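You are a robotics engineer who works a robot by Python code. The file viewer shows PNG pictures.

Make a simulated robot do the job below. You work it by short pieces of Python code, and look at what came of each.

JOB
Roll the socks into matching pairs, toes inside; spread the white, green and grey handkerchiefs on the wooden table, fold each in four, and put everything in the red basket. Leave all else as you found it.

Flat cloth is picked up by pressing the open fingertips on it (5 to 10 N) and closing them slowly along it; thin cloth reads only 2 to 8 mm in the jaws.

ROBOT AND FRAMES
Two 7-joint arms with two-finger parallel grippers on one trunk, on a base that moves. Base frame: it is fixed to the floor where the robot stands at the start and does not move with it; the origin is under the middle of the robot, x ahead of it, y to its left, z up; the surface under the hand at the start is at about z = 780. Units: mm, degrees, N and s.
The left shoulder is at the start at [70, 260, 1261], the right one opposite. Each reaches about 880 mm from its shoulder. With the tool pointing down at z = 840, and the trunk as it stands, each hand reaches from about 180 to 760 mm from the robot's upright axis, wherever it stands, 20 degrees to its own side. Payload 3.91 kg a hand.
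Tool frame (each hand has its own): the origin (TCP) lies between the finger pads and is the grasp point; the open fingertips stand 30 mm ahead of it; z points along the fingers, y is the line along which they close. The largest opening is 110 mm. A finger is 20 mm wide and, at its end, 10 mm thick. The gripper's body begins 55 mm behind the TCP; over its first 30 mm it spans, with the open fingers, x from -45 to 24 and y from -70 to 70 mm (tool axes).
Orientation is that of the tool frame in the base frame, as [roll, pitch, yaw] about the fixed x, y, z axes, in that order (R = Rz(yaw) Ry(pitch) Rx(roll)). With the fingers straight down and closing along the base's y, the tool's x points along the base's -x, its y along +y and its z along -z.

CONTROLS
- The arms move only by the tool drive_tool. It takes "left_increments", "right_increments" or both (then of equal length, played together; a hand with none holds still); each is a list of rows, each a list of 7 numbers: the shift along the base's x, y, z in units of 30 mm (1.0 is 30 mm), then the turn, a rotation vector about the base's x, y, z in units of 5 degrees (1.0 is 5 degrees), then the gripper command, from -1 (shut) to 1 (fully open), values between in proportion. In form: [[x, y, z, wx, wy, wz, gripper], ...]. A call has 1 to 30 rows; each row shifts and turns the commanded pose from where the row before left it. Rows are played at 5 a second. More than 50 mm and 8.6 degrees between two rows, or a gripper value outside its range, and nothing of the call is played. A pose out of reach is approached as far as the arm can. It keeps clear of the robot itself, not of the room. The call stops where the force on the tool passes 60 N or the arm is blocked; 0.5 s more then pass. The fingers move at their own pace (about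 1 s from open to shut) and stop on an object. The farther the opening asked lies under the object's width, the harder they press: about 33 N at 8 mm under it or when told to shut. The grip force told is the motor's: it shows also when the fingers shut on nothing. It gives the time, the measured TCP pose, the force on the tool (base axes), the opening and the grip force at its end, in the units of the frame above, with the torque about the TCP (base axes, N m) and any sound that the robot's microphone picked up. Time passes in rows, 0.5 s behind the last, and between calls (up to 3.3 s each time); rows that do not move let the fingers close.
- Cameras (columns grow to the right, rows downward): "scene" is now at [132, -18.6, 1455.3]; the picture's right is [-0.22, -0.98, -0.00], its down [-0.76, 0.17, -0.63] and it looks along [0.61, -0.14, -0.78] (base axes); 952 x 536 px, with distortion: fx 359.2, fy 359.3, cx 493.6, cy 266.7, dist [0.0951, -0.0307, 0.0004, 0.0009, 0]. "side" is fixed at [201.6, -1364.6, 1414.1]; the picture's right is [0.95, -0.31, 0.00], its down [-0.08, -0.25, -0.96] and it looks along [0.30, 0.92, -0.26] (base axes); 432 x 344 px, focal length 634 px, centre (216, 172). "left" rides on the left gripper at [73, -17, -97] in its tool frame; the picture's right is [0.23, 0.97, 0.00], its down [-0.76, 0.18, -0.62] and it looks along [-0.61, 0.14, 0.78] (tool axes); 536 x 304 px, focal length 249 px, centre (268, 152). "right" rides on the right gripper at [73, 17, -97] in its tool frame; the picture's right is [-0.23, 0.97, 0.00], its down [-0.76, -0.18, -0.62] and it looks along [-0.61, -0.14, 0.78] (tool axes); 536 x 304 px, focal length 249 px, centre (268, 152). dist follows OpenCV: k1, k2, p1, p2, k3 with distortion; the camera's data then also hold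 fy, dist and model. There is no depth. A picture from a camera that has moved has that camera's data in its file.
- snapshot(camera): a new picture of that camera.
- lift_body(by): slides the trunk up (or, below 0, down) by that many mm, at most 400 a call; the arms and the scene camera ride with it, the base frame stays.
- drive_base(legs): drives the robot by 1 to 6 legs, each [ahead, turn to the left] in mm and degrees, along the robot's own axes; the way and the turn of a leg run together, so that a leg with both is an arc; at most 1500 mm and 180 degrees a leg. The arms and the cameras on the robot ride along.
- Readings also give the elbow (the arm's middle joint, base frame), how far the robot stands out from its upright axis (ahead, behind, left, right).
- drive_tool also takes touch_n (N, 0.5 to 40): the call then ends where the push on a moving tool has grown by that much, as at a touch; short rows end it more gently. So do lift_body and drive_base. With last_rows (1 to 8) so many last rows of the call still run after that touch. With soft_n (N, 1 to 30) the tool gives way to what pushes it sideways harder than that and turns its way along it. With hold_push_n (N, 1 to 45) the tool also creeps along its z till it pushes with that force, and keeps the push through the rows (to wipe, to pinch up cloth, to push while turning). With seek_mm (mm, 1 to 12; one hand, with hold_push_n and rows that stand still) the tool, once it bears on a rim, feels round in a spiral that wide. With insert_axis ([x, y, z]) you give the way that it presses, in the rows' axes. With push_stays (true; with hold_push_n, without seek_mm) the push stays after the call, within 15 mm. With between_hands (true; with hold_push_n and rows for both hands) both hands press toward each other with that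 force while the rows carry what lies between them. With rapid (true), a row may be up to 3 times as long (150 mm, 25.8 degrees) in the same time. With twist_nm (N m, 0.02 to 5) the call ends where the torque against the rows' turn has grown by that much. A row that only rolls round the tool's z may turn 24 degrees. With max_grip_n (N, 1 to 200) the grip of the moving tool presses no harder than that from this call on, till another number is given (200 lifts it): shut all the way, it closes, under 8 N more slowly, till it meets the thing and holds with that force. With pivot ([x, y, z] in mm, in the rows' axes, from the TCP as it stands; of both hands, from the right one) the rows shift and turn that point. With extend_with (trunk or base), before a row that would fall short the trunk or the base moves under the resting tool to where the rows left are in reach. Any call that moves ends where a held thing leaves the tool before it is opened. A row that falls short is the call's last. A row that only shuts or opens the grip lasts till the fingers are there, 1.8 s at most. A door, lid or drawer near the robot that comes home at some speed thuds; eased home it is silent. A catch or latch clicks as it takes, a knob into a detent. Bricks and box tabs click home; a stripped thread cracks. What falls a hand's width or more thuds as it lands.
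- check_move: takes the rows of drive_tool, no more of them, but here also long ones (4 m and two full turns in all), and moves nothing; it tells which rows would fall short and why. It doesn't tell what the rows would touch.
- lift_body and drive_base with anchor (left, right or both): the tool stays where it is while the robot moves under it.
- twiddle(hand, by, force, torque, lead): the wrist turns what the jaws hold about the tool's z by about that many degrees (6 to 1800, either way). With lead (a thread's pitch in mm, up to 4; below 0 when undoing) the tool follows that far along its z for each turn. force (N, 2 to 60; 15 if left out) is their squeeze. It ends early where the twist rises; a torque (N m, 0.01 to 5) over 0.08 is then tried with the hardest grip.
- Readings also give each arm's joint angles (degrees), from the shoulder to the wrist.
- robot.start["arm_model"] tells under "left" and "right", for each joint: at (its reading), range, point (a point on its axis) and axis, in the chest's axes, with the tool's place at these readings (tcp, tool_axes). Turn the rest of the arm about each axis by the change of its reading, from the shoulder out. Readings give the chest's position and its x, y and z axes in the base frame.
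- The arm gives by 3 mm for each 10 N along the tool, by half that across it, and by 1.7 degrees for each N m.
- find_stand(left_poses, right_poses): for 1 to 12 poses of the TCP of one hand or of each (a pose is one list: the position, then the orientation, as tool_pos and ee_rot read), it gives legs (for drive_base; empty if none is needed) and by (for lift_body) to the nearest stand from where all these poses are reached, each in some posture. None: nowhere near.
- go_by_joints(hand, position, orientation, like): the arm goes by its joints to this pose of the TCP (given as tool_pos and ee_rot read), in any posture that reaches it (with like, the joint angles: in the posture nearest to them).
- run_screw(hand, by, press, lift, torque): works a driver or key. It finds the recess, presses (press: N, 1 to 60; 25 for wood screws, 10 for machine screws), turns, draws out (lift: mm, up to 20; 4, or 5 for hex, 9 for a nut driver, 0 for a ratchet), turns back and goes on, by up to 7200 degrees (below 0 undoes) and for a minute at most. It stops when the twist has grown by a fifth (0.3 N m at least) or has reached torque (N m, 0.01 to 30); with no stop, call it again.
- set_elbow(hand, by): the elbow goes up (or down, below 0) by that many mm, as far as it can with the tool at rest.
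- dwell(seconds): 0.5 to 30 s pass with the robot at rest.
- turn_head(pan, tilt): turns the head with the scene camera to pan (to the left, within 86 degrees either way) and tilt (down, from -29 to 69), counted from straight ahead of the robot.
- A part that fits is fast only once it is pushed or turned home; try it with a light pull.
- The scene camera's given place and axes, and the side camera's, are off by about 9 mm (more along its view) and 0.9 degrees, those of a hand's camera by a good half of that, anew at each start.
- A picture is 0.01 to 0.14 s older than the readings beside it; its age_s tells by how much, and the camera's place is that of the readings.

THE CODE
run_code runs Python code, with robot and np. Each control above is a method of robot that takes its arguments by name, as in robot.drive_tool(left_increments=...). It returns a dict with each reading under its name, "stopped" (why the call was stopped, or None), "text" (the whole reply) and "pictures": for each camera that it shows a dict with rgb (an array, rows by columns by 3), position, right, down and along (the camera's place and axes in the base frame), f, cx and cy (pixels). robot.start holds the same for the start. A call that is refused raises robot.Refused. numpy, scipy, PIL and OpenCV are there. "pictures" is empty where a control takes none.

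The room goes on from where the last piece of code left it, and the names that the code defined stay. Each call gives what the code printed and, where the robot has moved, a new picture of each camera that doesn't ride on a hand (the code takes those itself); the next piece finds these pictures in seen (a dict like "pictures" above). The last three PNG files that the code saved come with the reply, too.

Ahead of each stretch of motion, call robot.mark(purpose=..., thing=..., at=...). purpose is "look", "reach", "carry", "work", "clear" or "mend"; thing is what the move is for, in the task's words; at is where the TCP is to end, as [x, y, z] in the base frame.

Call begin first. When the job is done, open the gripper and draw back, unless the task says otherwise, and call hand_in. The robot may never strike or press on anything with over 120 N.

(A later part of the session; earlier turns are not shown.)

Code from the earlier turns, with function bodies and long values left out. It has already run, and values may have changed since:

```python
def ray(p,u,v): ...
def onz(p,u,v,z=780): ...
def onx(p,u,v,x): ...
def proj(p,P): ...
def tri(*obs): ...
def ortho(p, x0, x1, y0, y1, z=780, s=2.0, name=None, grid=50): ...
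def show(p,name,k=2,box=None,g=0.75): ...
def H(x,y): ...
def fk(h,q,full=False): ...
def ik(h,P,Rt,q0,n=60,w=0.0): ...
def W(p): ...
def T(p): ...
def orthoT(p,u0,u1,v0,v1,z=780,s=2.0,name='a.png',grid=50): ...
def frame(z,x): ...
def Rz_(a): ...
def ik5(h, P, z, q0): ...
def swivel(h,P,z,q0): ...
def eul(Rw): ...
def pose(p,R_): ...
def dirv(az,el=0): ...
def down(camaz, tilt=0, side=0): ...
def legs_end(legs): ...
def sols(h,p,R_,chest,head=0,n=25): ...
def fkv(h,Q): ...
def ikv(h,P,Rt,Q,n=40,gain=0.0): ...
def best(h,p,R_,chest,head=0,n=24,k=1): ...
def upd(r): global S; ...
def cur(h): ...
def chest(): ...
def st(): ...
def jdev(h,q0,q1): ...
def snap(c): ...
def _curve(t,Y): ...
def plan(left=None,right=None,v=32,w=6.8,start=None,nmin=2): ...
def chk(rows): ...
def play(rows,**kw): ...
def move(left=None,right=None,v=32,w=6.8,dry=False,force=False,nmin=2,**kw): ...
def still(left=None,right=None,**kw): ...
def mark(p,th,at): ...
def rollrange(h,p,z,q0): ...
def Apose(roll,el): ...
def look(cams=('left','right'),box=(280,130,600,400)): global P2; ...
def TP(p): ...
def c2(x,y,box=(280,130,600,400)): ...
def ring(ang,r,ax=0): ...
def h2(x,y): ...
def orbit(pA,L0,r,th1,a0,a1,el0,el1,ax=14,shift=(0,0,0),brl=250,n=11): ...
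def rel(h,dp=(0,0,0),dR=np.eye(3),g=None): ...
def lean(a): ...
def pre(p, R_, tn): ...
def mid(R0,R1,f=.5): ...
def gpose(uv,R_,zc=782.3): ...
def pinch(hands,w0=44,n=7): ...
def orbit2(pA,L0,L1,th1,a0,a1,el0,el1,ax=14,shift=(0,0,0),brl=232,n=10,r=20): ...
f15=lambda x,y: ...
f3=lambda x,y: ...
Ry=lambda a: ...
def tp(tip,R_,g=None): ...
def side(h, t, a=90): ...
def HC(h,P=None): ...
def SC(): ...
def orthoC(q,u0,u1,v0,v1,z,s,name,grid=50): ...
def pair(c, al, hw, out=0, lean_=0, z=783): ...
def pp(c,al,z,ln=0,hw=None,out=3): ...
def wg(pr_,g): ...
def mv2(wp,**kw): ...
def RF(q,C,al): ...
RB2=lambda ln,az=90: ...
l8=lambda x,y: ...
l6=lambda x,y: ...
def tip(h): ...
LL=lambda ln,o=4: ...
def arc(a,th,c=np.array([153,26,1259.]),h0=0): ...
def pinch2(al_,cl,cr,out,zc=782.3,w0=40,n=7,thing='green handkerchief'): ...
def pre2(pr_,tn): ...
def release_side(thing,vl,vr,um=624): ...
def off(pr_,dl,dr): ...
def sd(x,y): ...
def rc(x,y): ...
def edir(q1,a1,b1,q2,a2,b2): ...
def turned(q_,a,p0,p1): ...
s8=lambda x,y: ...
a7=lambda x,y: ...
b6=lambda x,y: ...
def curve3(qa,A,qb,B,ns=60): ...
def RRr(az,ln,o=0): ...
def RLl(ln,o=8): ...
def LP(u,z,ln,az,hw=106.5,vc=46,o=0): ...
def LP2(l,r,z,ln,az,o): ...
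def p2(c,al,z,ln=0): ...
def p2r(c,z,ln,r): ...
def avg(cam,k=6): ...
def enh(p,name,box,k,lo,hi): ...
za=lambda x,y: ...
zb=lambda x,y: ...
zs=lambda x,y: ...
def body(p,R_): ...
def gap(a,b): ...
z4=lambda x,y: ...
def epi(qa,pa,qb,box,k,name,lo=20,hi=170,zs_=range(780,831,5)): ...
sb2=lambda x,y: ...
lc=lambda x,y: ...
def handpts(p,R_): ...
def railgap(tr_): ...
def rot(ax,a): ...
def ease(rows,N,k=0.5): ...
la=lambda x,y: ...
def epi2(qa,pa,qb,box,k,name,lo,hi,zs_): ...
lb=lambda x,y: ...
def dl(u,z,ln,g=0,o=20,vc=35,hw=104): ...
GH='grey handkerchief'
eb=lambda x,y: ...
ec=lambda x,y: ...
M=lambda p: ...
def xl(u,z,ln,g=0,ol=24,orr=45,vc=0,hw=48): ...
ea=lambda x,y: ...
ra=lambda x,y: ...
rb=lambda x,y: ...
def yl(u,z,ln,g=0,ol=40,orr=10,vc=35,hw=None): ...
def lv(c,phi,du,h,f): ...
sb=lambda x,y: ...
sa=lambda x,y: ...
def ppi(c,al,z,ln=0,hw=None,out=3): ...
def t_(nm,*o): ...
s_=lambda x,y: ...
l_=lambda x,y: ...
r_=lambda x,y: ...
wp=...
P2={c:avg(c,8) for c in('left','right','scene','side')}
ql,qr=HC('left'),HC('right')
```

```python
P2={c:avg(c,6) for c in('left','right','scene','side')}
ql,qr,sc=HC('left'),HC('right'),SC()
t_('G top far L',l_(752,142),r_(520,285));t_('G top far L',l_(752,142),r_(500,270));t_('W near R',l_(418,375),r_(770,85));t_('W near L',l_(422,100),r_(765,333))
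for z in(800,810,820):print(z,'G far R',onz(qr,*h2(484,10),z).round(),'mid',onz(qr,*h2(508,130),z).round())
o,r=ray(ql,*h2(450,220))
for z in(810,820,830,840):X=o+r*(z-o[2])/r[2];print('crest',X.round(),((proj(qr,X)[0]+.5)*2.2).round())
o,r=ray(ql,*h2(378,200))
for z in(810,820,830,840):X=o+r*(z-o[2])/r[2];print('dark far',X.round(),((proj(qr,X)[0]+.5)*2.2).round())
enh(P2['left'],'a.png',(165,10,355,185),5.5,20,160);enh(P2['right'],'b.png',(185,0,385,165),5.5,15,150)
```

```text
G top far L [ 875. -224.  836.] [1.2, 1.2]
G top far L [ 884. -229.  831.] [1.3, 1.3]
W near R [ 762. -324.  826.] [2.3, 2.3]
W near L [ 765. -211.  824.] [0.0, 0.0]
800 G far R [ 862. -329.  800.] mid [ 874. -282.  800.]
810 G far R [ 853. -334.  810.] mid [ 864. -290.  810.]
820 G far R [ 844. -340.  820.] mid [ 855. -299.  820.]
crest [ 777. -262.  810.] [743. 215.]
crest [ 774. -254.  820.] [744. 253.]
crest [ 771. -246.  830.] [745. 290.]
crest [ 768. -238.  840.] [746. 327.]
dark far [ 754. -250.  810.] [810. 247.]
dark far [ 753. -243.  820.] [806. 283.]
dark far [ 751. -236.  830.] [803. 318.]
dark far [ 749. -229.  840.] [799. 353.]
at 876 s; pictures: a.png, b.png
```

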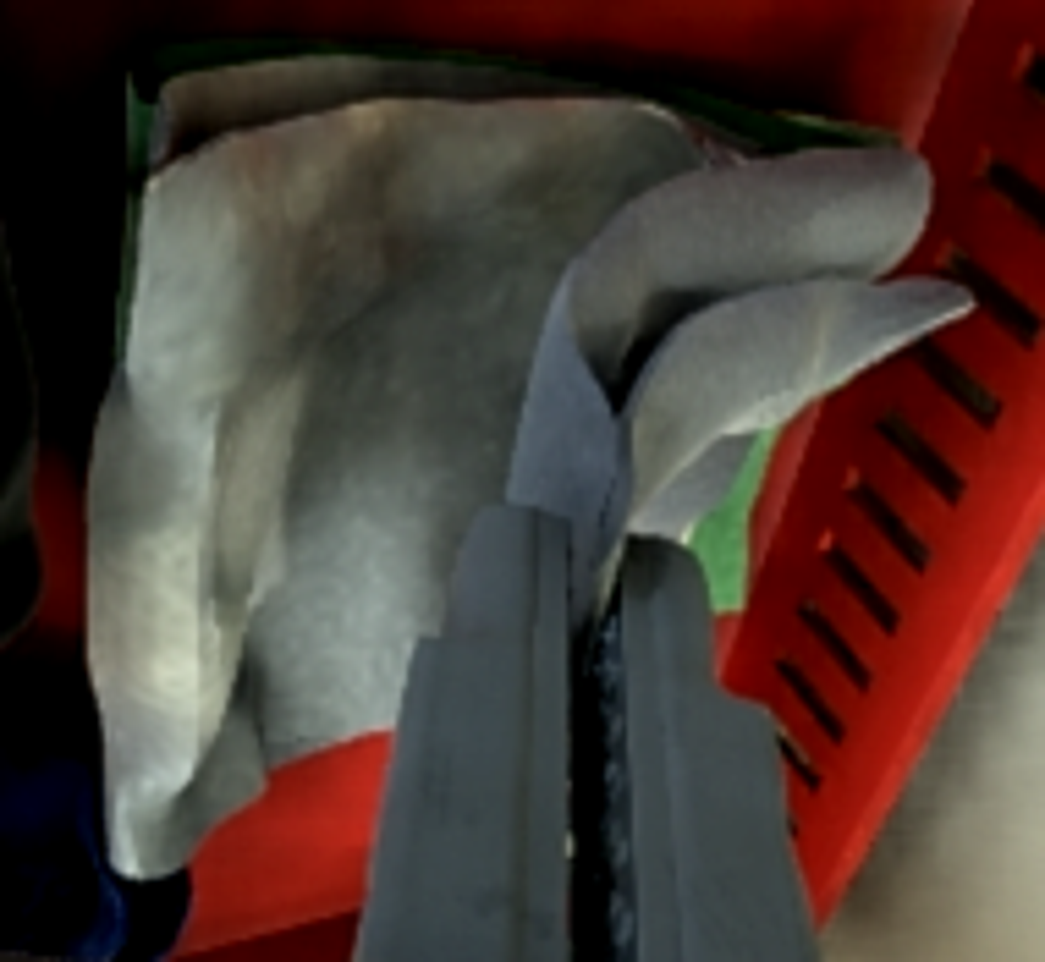

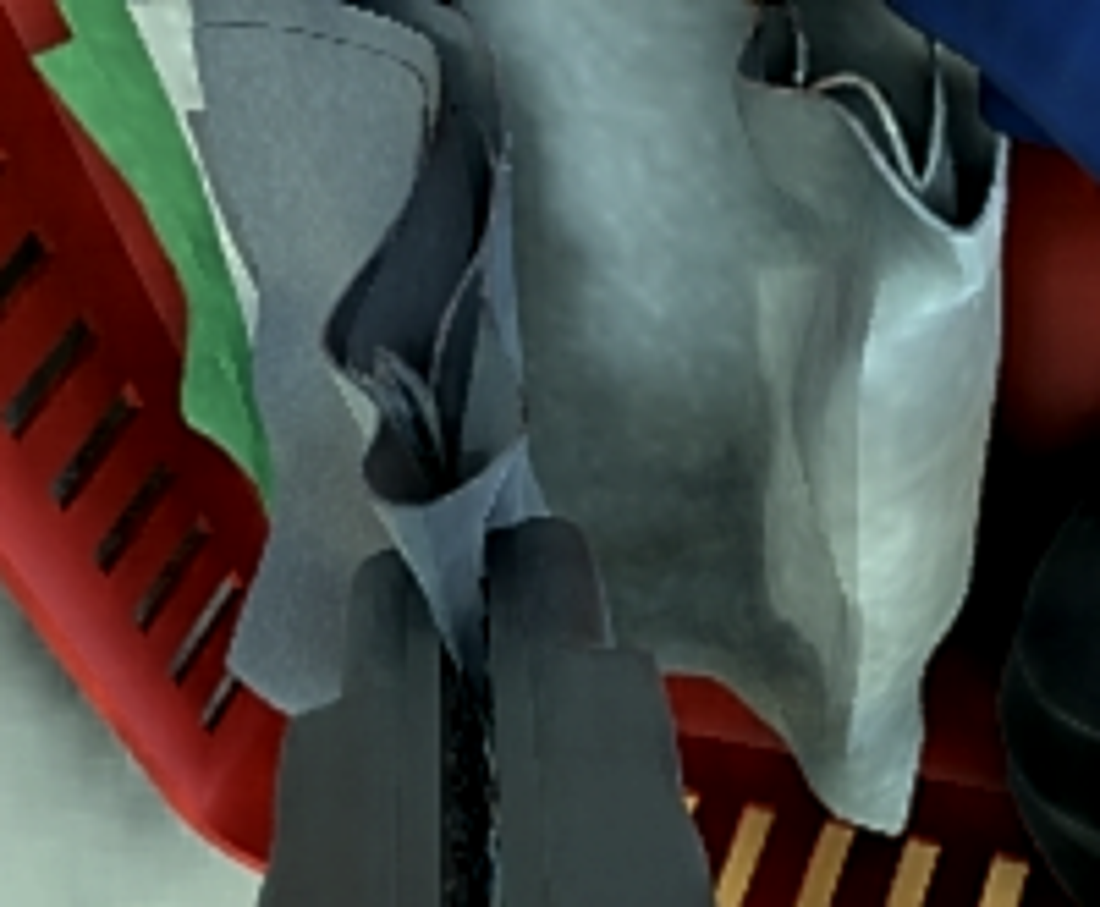

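```python
mv2([p2r((784,-267),853,25,3),p2r((773,-266),843,21,1.5),p2r((769,-266),840,20,1)],v=7,w=4);st();look(box=(440,170,610,320))
```

```text
> left joints allow a turn about the tool's z of: [280.0, -220.0]
  > right joints allow a turn about the tool's z of: [280.0, -220.0]
t 878.1 stopped None chest [ 153.   26. 1264.] -22.3
  left [ 759.  -224.4  868.5] z [ 0.33 -0.21 -0.92] x [ 0.07  0.98 -0.19] F [-0.6  0.5  0.3] open 3.7 grip 8.2 q [79, -3, -104, 56, -58, -19, 77] elb [ 636.   52. 1186.]
  right [ 759.3 -307.8  866.8] z [ 0.33  0.24 -0.91] x [ 0.07 -0.97 -0.23] F [-0.2 -0.2 -0.4] open 2.8 grip 20.4 q [78, 9, -101, 50, -49, 6, 19] elb [ 449. -410. 1181.]
at 878 s; pictures: scene, side, a.png, b.png, c.png
```

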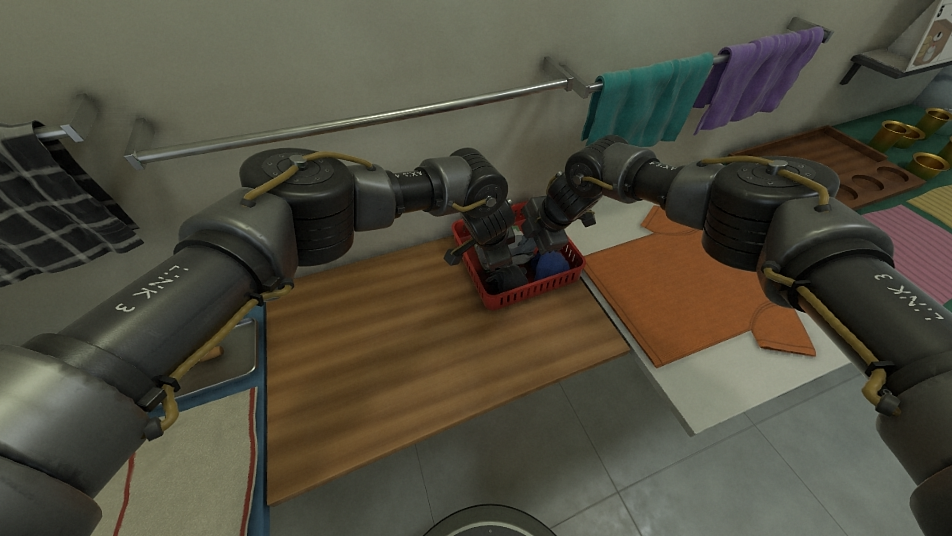

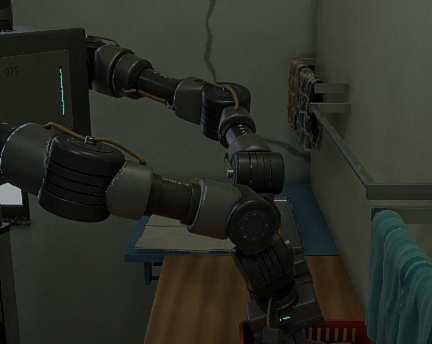

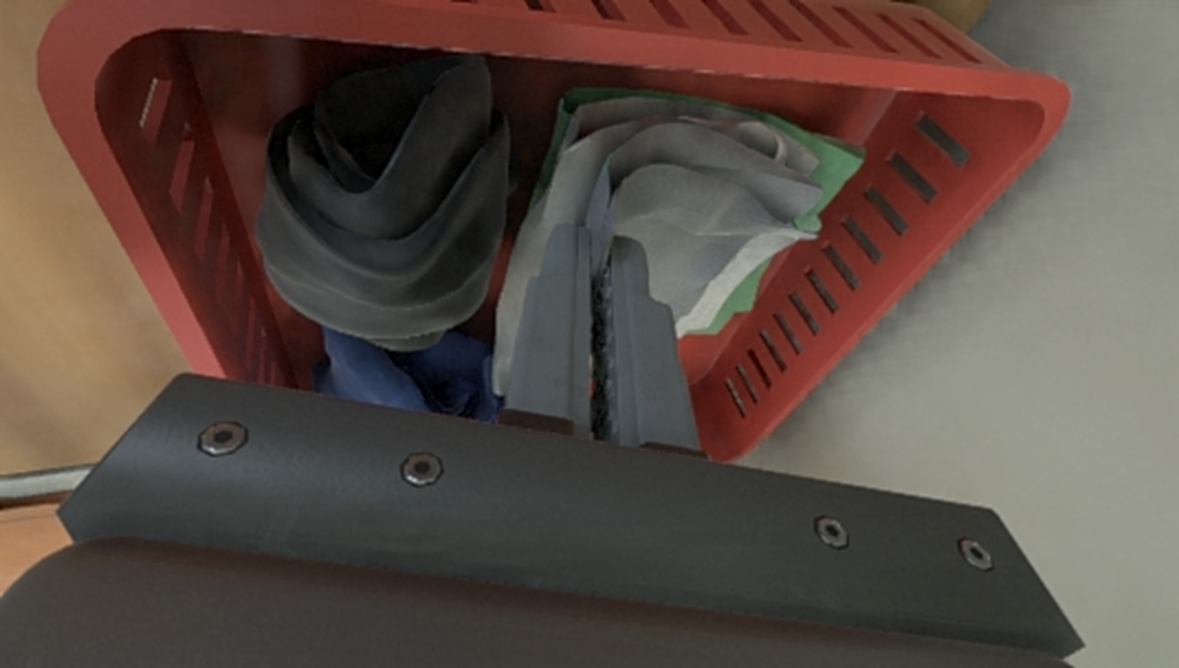

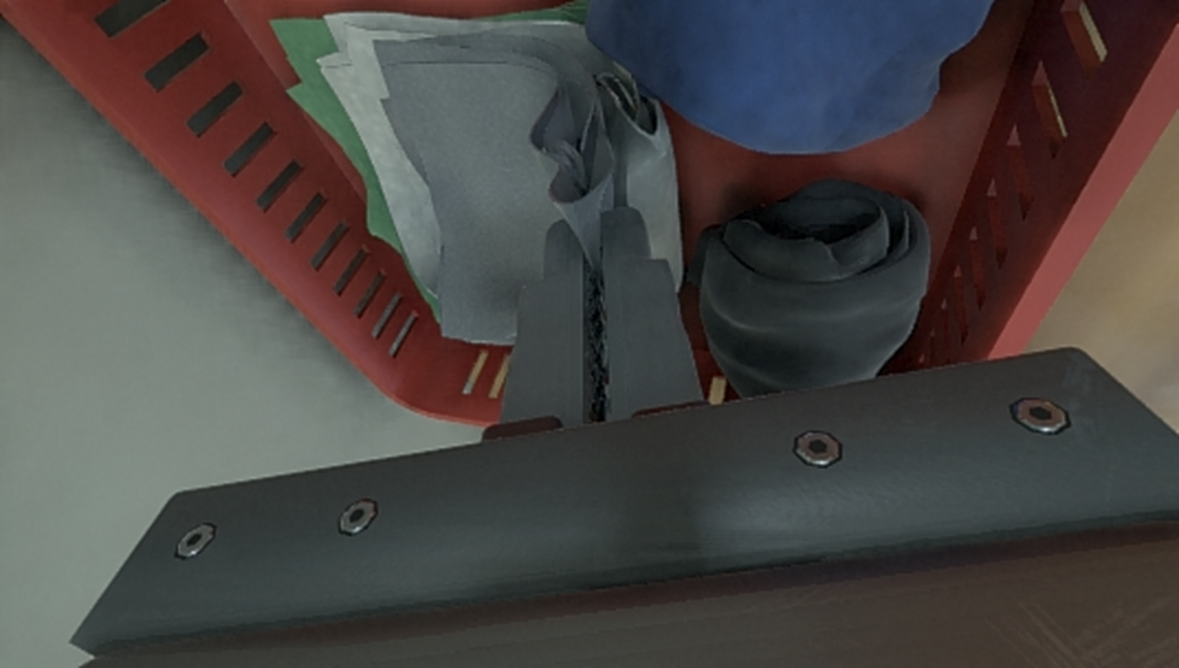

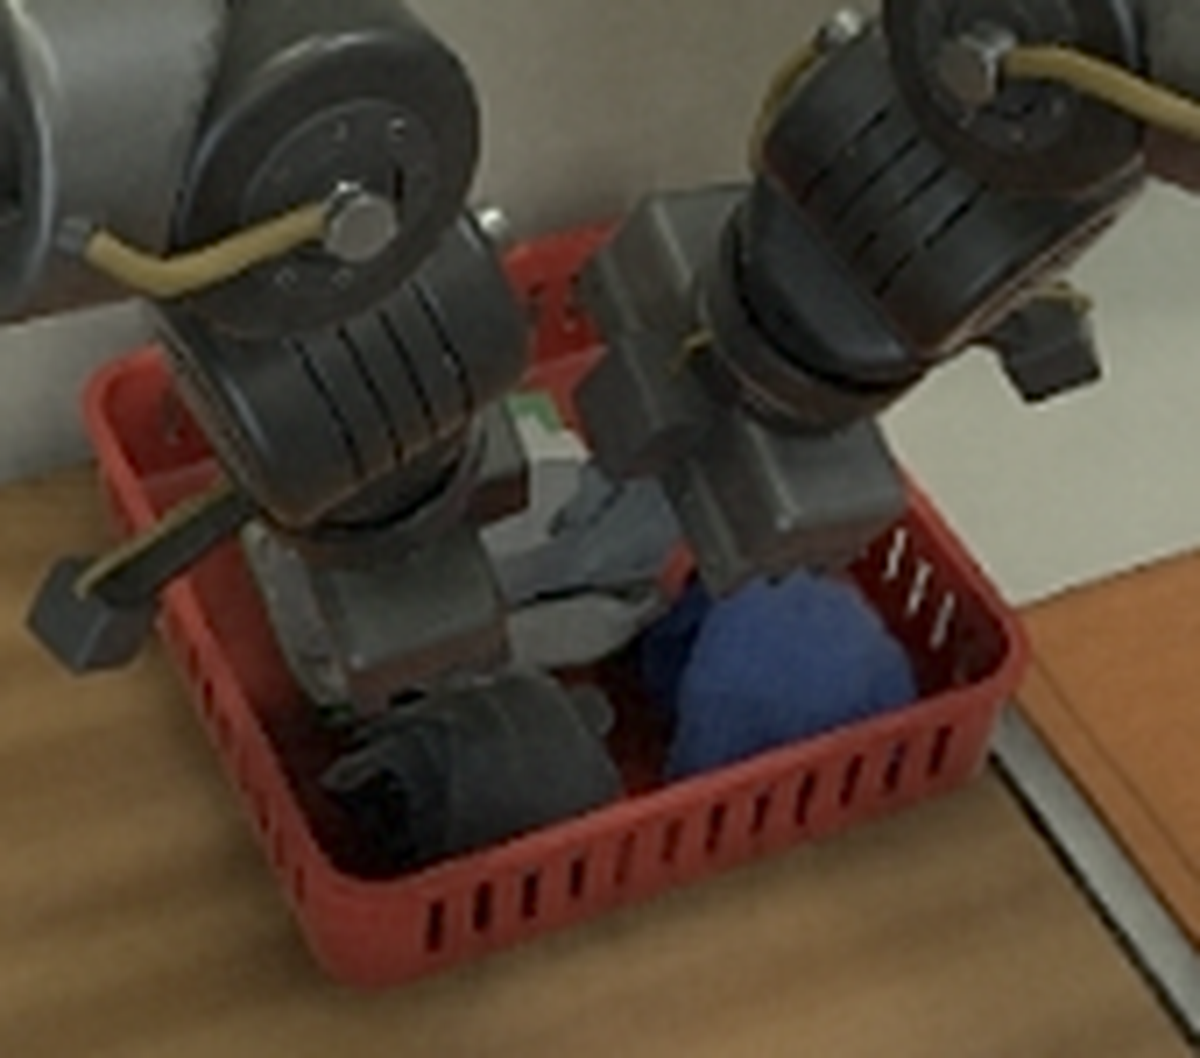

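```python
VB=-266
mark('clear',GH,(745,VB+58,945))
mv2([wg(p2r((764,VB),837,20,0),0),wg(p2((761,VB),0,837,19),11),wg(p2((754,VB),0,842,18),17),wg(p2((744,VB),0,852,17),19),wg(p2((736,VB),0,868,15),20)],v=6,w=4);st()
mv2([wg(p2((732,VB),0,890,14),22),wg(pair((735,VB),0,58,11,14,925),30)],v=18);st();look(box=(440,170,610,320))
```

```text
> left joints allow a turn about the tool's z of: [280.0, -200.0]
  > right joints allow a turn about the tool's z of: [180.0, -230.0]
t 880.4 stopped None chest [ 153.   26. 1263.] -22.3
  left [ 727.9 -225.2  895.8] z [ 0.26 -0.23 -0.94] x [ 0.06  0.97 -0.22] F [-0.3  0.2  0.3] open 18.6 grip 0.0 q [82, -1, -101, 64, -63, -17, 84] elb [ 646.   63. 1203.]
  right [ 728.  -307.1  896.3] z [ 0.26  0.23 -0.94] x [ 0.06 -0.97 -0.22] F [-0.4 -0.7 -0.3] open 20.8 grip 0.1 q [82, 13, -99, 60, -57, 4, 24] elb [ 441. -433. 1203.]
  > left joints allow a turn about the tool's z of: [290.0, -90.0]
  > right joints allow a turn about the tool's z of: [160.0, -230.0]
t 881.9 stopped None chest [ 153.   25. 1264.] -22.3
  left [ 728.5 -202.2  953.5] z [ 0.23 -0.2  -0.95] x [ 0.05  0.98 -0.19] F [-0.5  0.1  0.1] open 29.4 grip 0.0 q [87, 2, -96, 71, -72, -14, 88] elb [ 660.   82. 1240.]
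  right [ 727.9 -330.6  953. ] z [ 0.23  0.19 -0.95] x [ 0.05 -0.98 -0.18] F [-0.1 -0.1 -0.5] open 29.8 grip 0.1 q [88, 14, -100, 62, -63, 7, 26] elb [ 441. -442. 1247.]
at 882 s; pictures: scene, side, a.png, b.png, c.png
```

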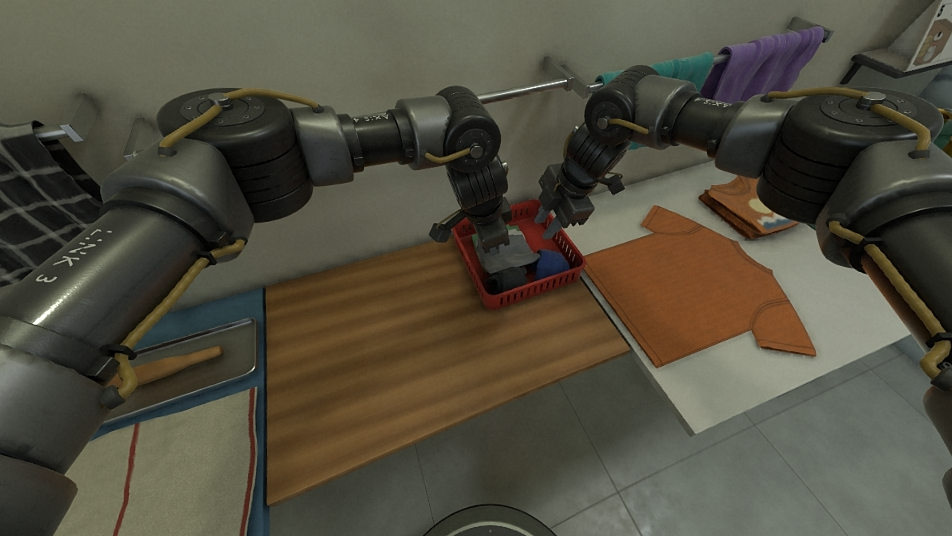

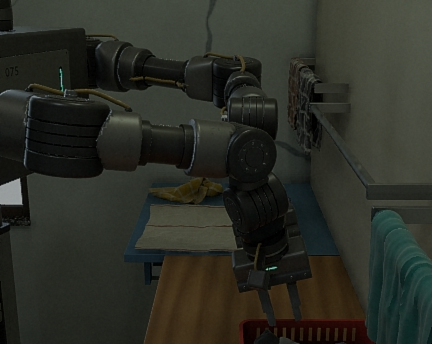

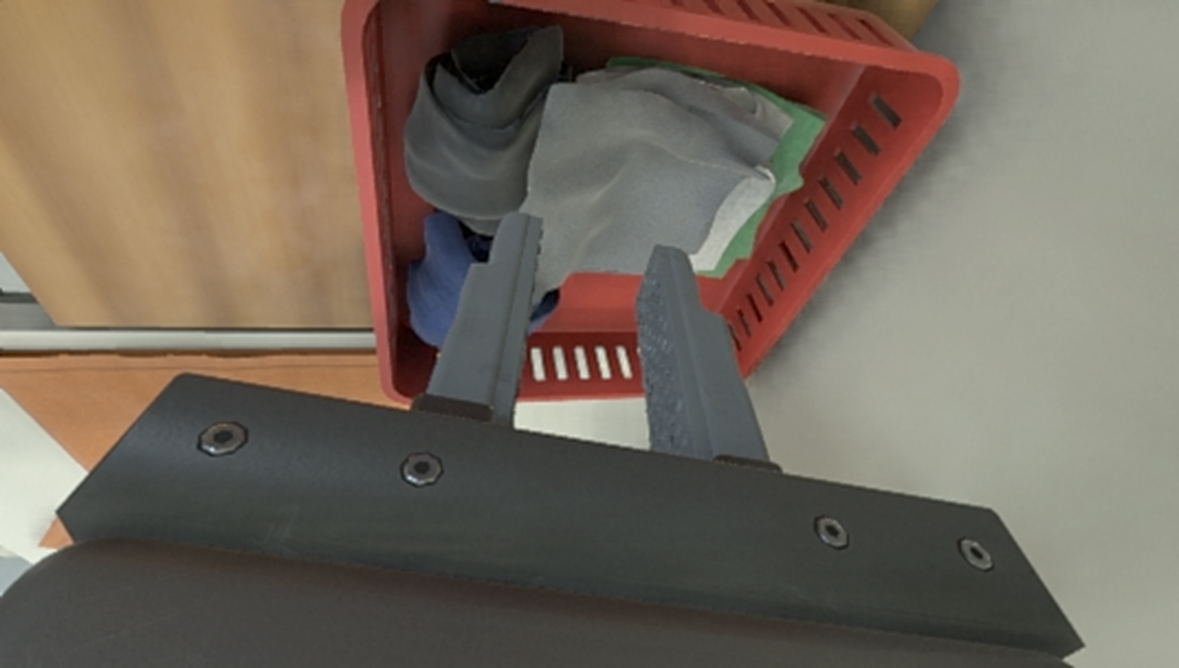

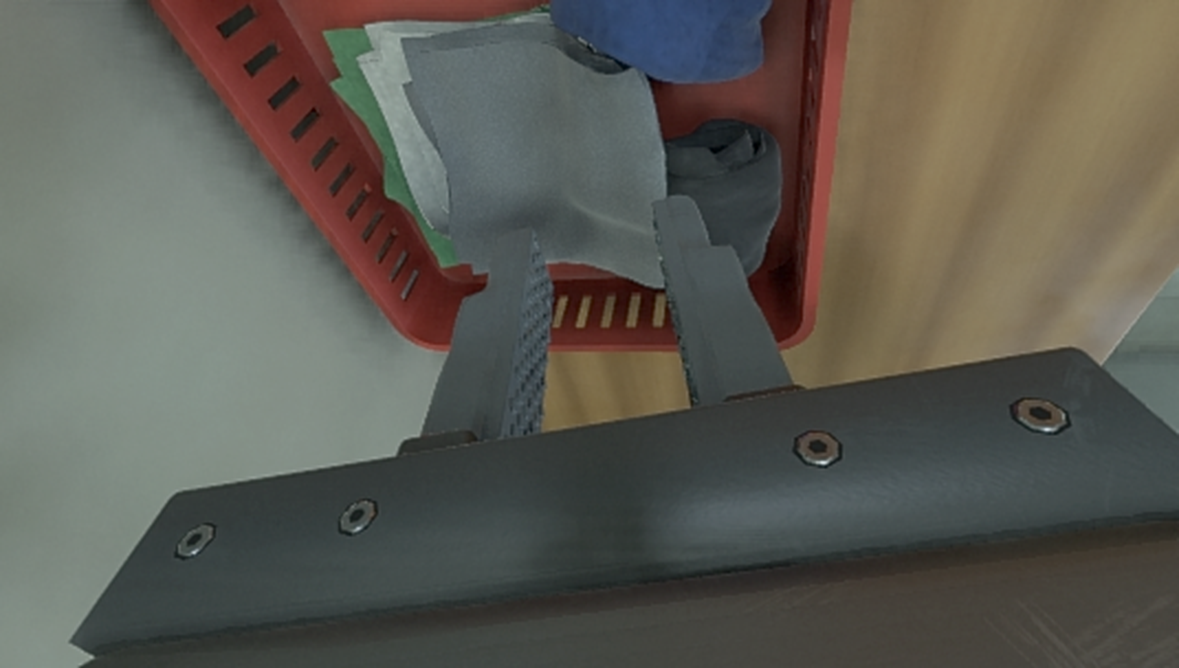

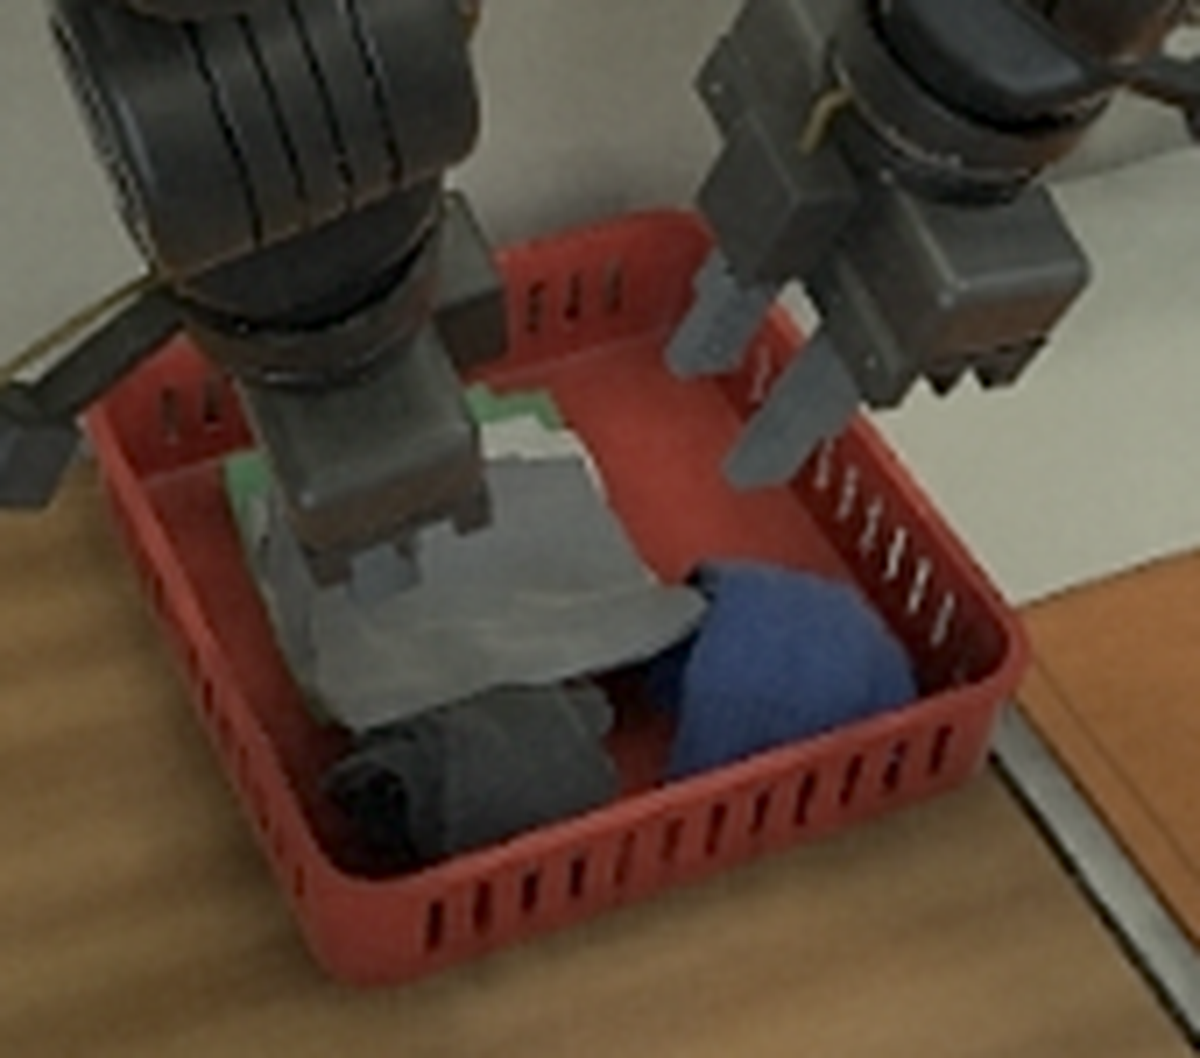

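```python
P2={c:avg(c,8) for c in('left','right','scene','side')}
enh(P2['left'],'a.png',(175,0,390,165),5.5,20,190);enh(P2['right'],'b.png',(135,0,370,150),5.2,20,180)
ql,qr,sc=HC('left'),HC('right'),SC()
t_('G near L',l_(551,86),r_(662,289));t_('G near R',r_(640,70),s_(705,600));t_('G far R',r_(402,38),s_(585,460));t_('G far L',l_(770,172),r_(470,262))
```

```text
G near L [ 741. -209.  831.] [2.4, 2.4]
G near R [ 736. -327.  839.] [1.2, 1.2]
G far R [ 846. -338.  796.] [1.5, 1.5]
G far L [ 845. -235.  834.] [0.6, 0.6]
at 882 s; pictures: a.png, b.png
```

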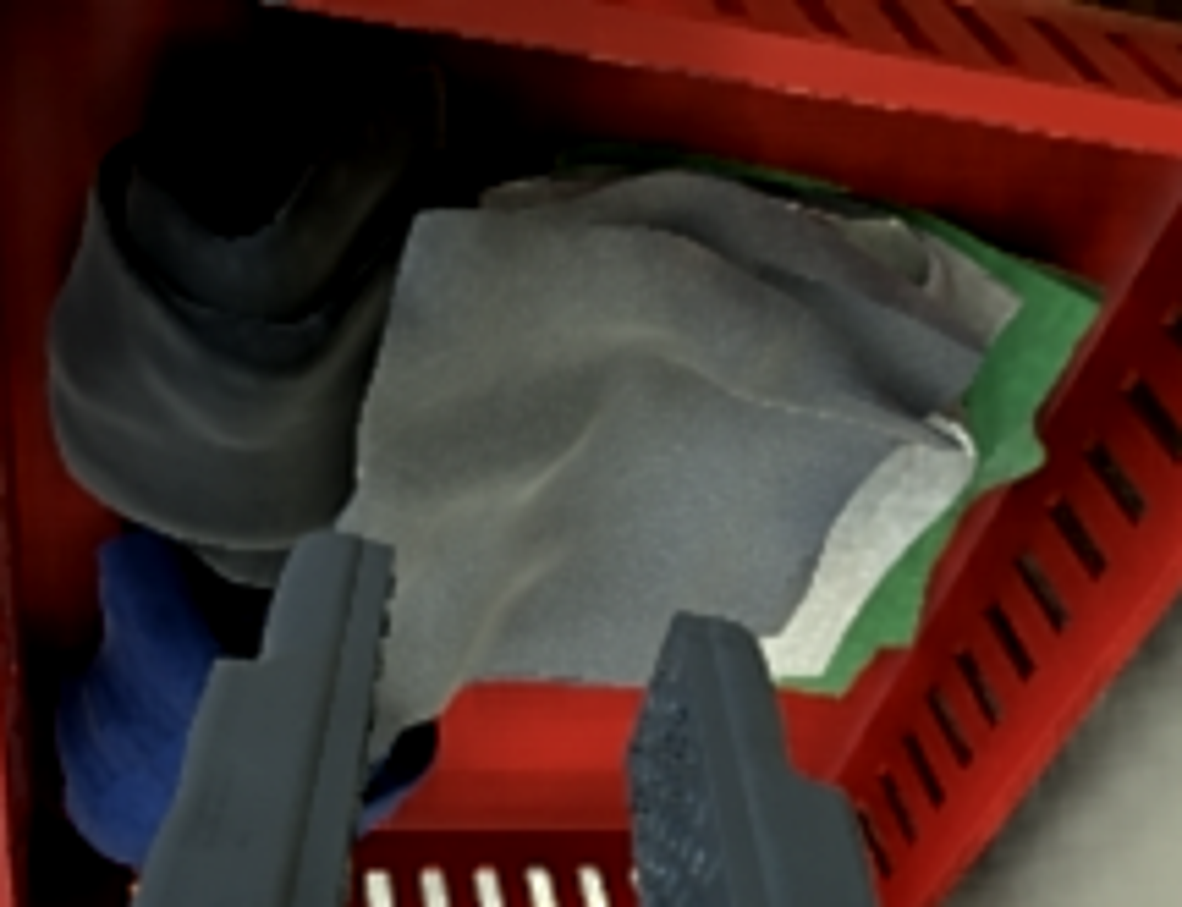

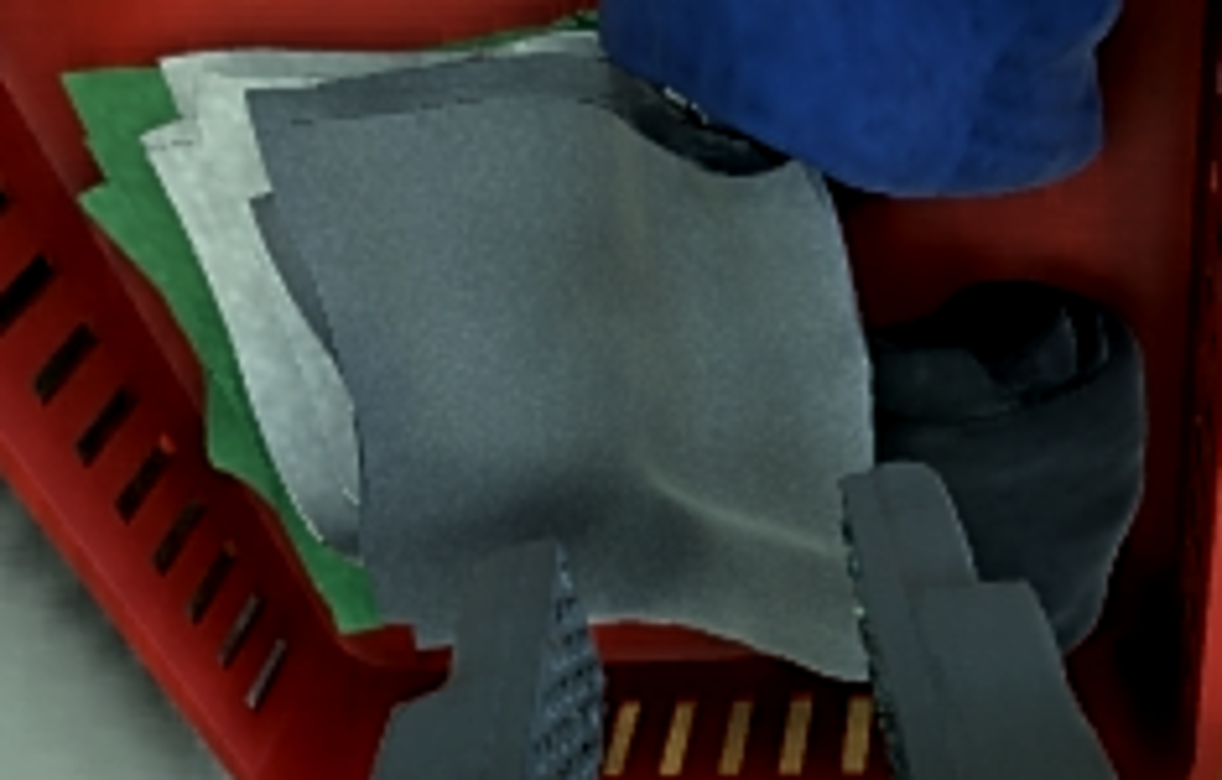

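```python
q=avg('left',16);enh(q,'a.png',(300,20,385,125),11,25,200)
q=avg('right',16);enh(q,'b.png',(160,60,235,135),13,25,190)
ql,qr=HC('left'),HC('right')
la=lambda x,y:(ql,175+(x+.5)/5.5-.5,(y+.5)/5.5-.5);rb=lambda x,y:(qr,135+(x+.5)/5.2-.5,(y+.5)/5.2-.5)
t_('W curl',la(972,455),rb(335,548));t_('W lower far L',la(1020,303),rb(400,625))
for z in(800,810,820,830):print(z,onz(*la(1020,303),z).round(),onz(*la(982,352),z).round(),onz(*la(925,280),z).round())
```

```text
W curl [ 861. -248.  822.] [1.0, 1.0]
W lower far L [ 859. -218.  817.] [1.6, 1.6]
800 [ 870. -226.  800.] [ 867. -238.  800.] [ 847. -224.  800.]
810 [ 862. -221.  810.] [ 859. -232.  810.] [ 840. -219.  810.]
820 [ 854. -216.  820.] [ 852. -227.  820.] [ 833. -214.  820.]
830 [ 846. -211.  830.] [ 844. -221.  830.] [ 826. -209.  830.]
at 882 s; pictures: a.png, b.png
```

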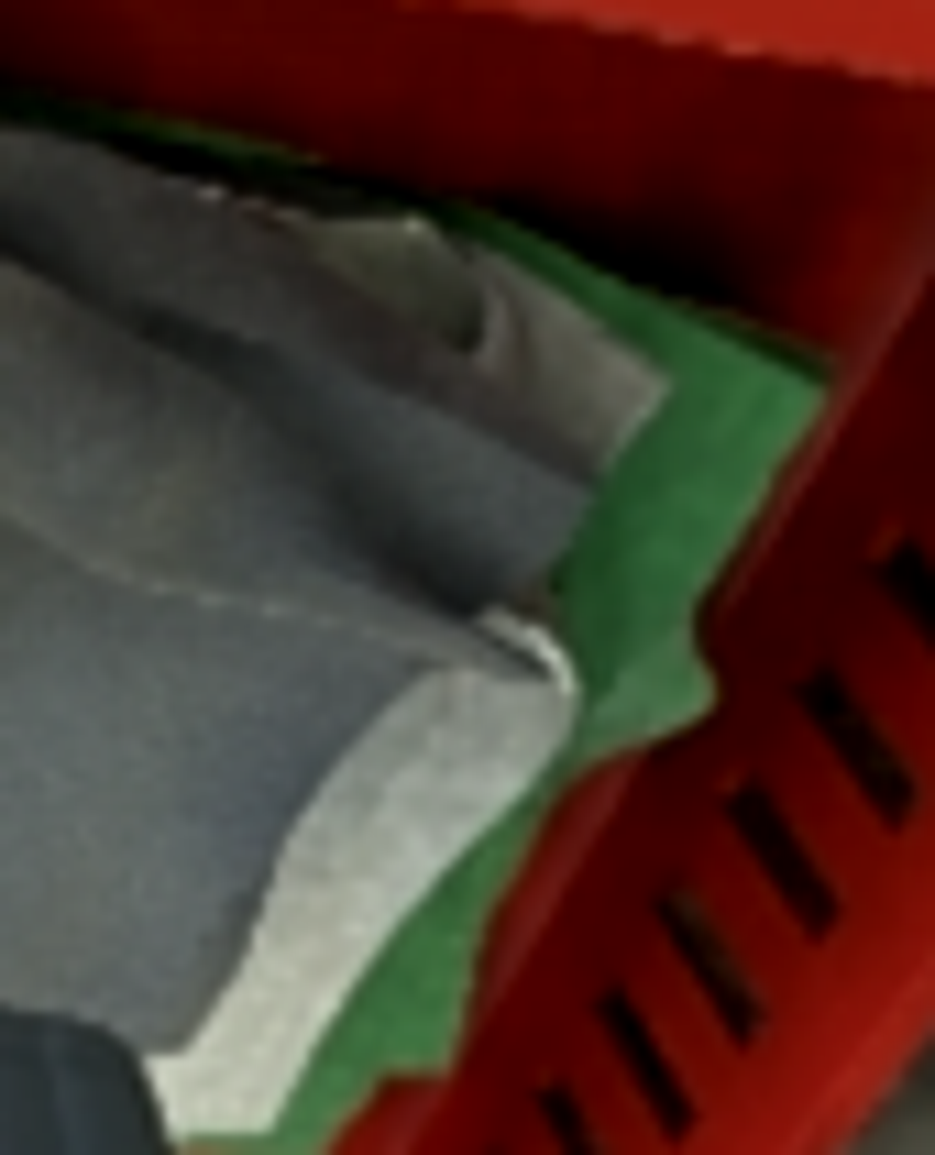

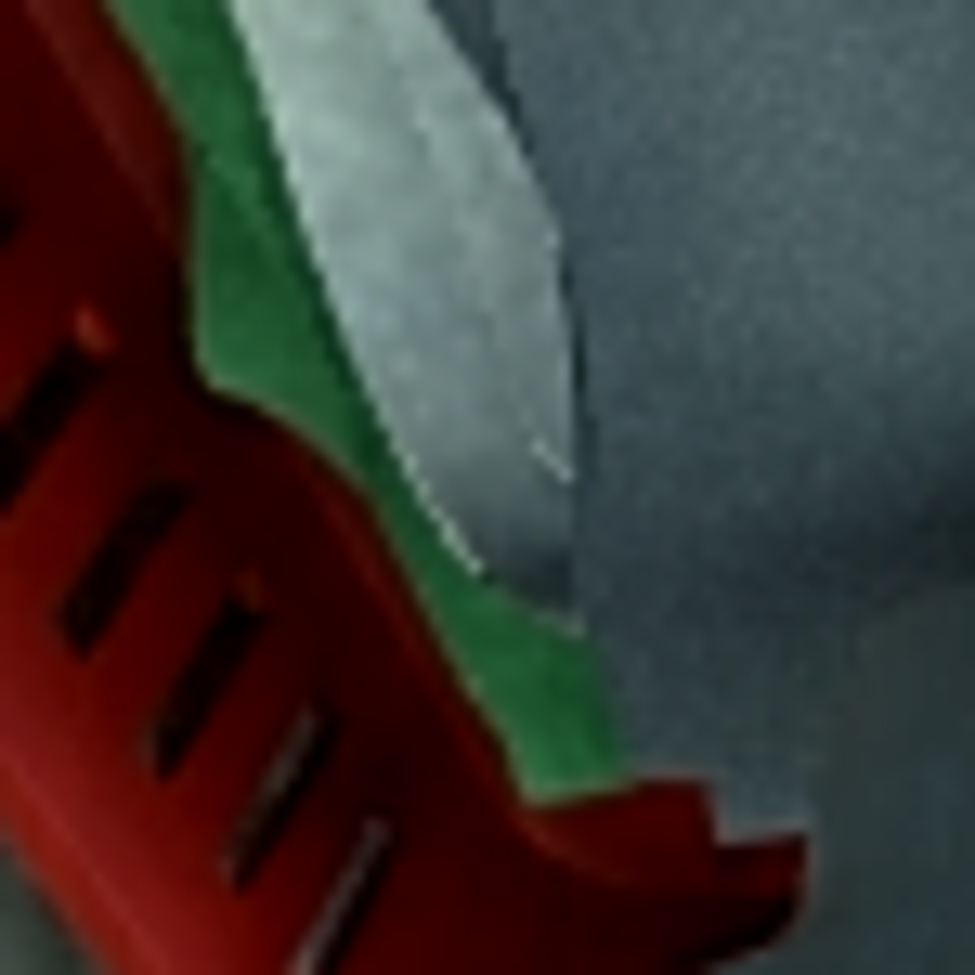

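```python
RL_,RR=cur('left')[1],cur('right')[1]
A=Rz_(-22)@Ry(-14)@down(90,10);B=Rz_(-22)@Ry(-14)@down(-90,10)
ll=[tp((712,-170,968),mid(RL_,A,.3),60),tp((650,-40,1000),mid(RL_,A,.75),100),tp((615,45,1005),A,110)]
rr=[tp((700,-328,968),mid(RR,B,.3),60),tp((585,-328,1000),mid(RR,B,.75),100),tp((500,-325,1005),B,110)]
mark('clear','red basket',ll[-1][0])
move(left=ll,right=rr,v=30);upd(robot.dwell(seconds=1.5));st()
P2={c:avg(c,6) for c in('left','right','scene','side')}
enh(P2['scene'],'a.png',(440,190,600,320),7.5,10,170)
show(robot.start['pictures']['scene'],'b.png',1.3);show(robot.start['pictures']['side'],'c.png',2)
```

```text
> left joints allow a turn about the tool's z of: [270.0, -70.0]
  > right joints allow a turn about the tool's z of: [80.0, -260.0]
t 886.5 stopped None chest [ 153.   26. 1263.] -22.3
  left [ 610.1   52.4 1033.9] z [ 0.16 -0.25 -0.96] x [ 0.41  0.9  -0.17] F [-0.5  0.2  0.4] open 110.0 grip 0.0 q [108, 37, -108, 141, -68, -12, 101] elb [ 678.  314. 1352.]
  right [ 491.7 -326.3 1034.1] z [ 0.29  0.07 -0.96] x [-0.33 -0.93 -0.17] F [ 0.1 -0.2  0. ] open 109.7 grip 0.1 q [104, 39, -103, 133, -70, -10, 92] elb [ 322. -555. 1332.]
at 887 s; pictures: scene, side, a.png, b.png, c.png
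```

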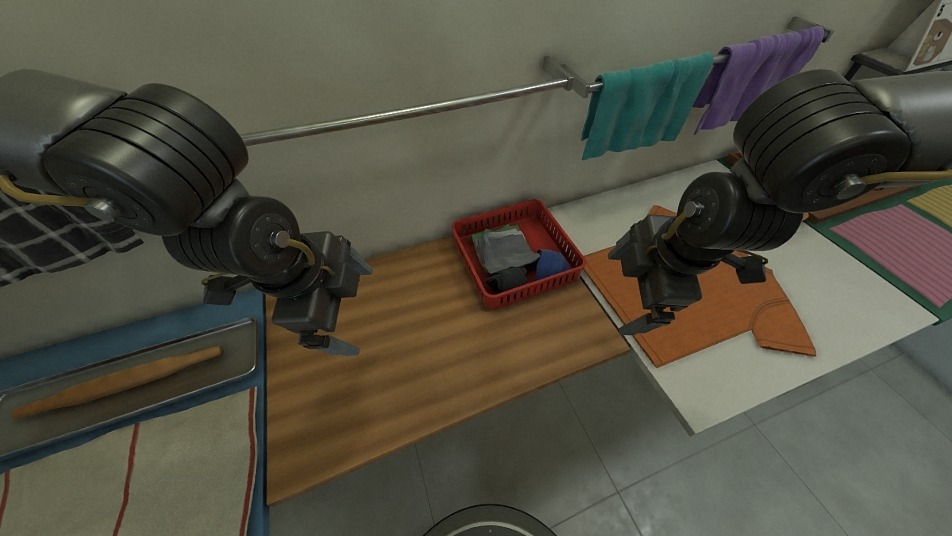

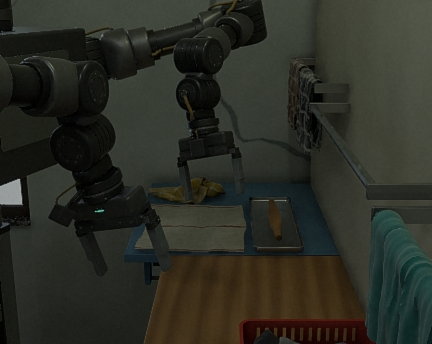

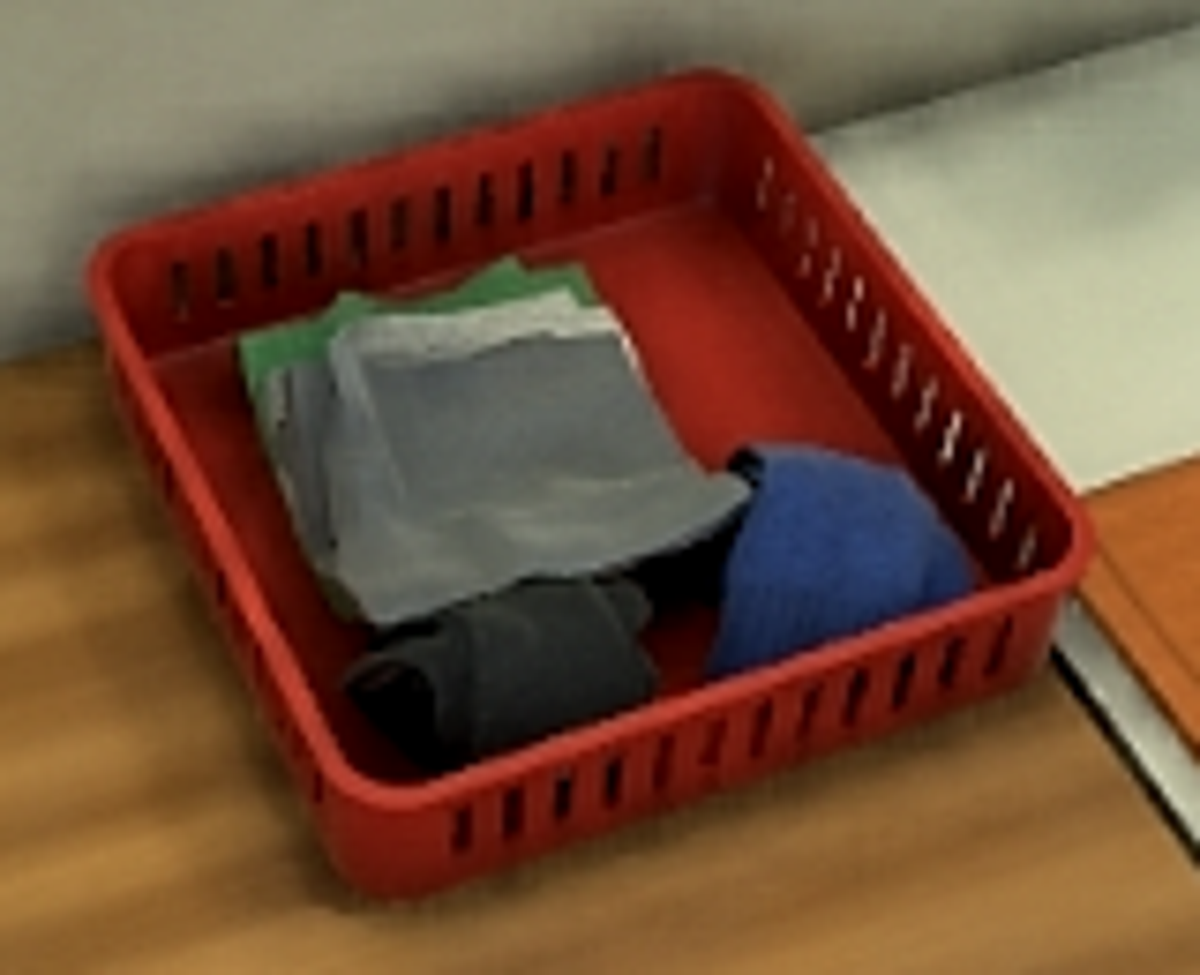

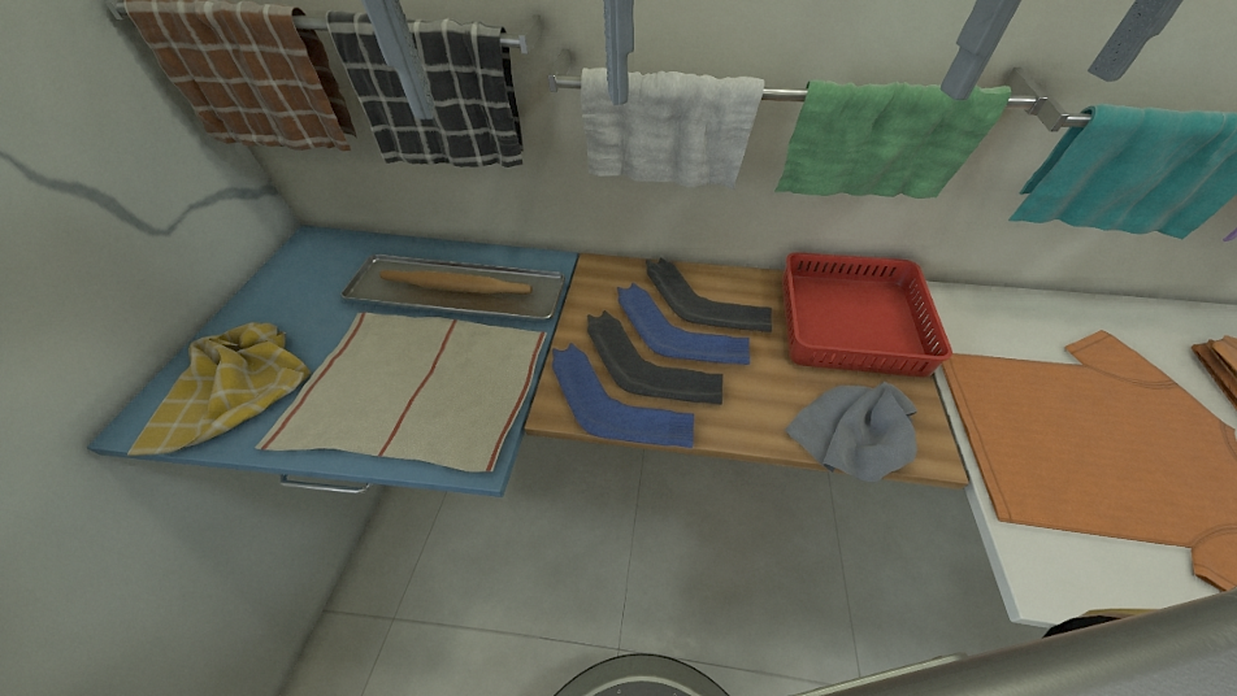

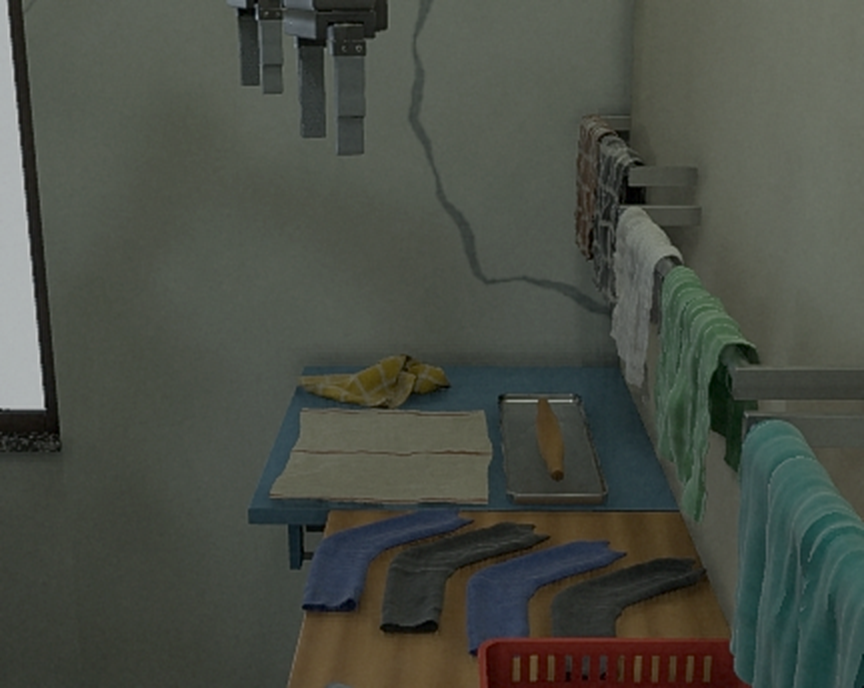

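Request:
hand_in()

```text
Handed in.
```

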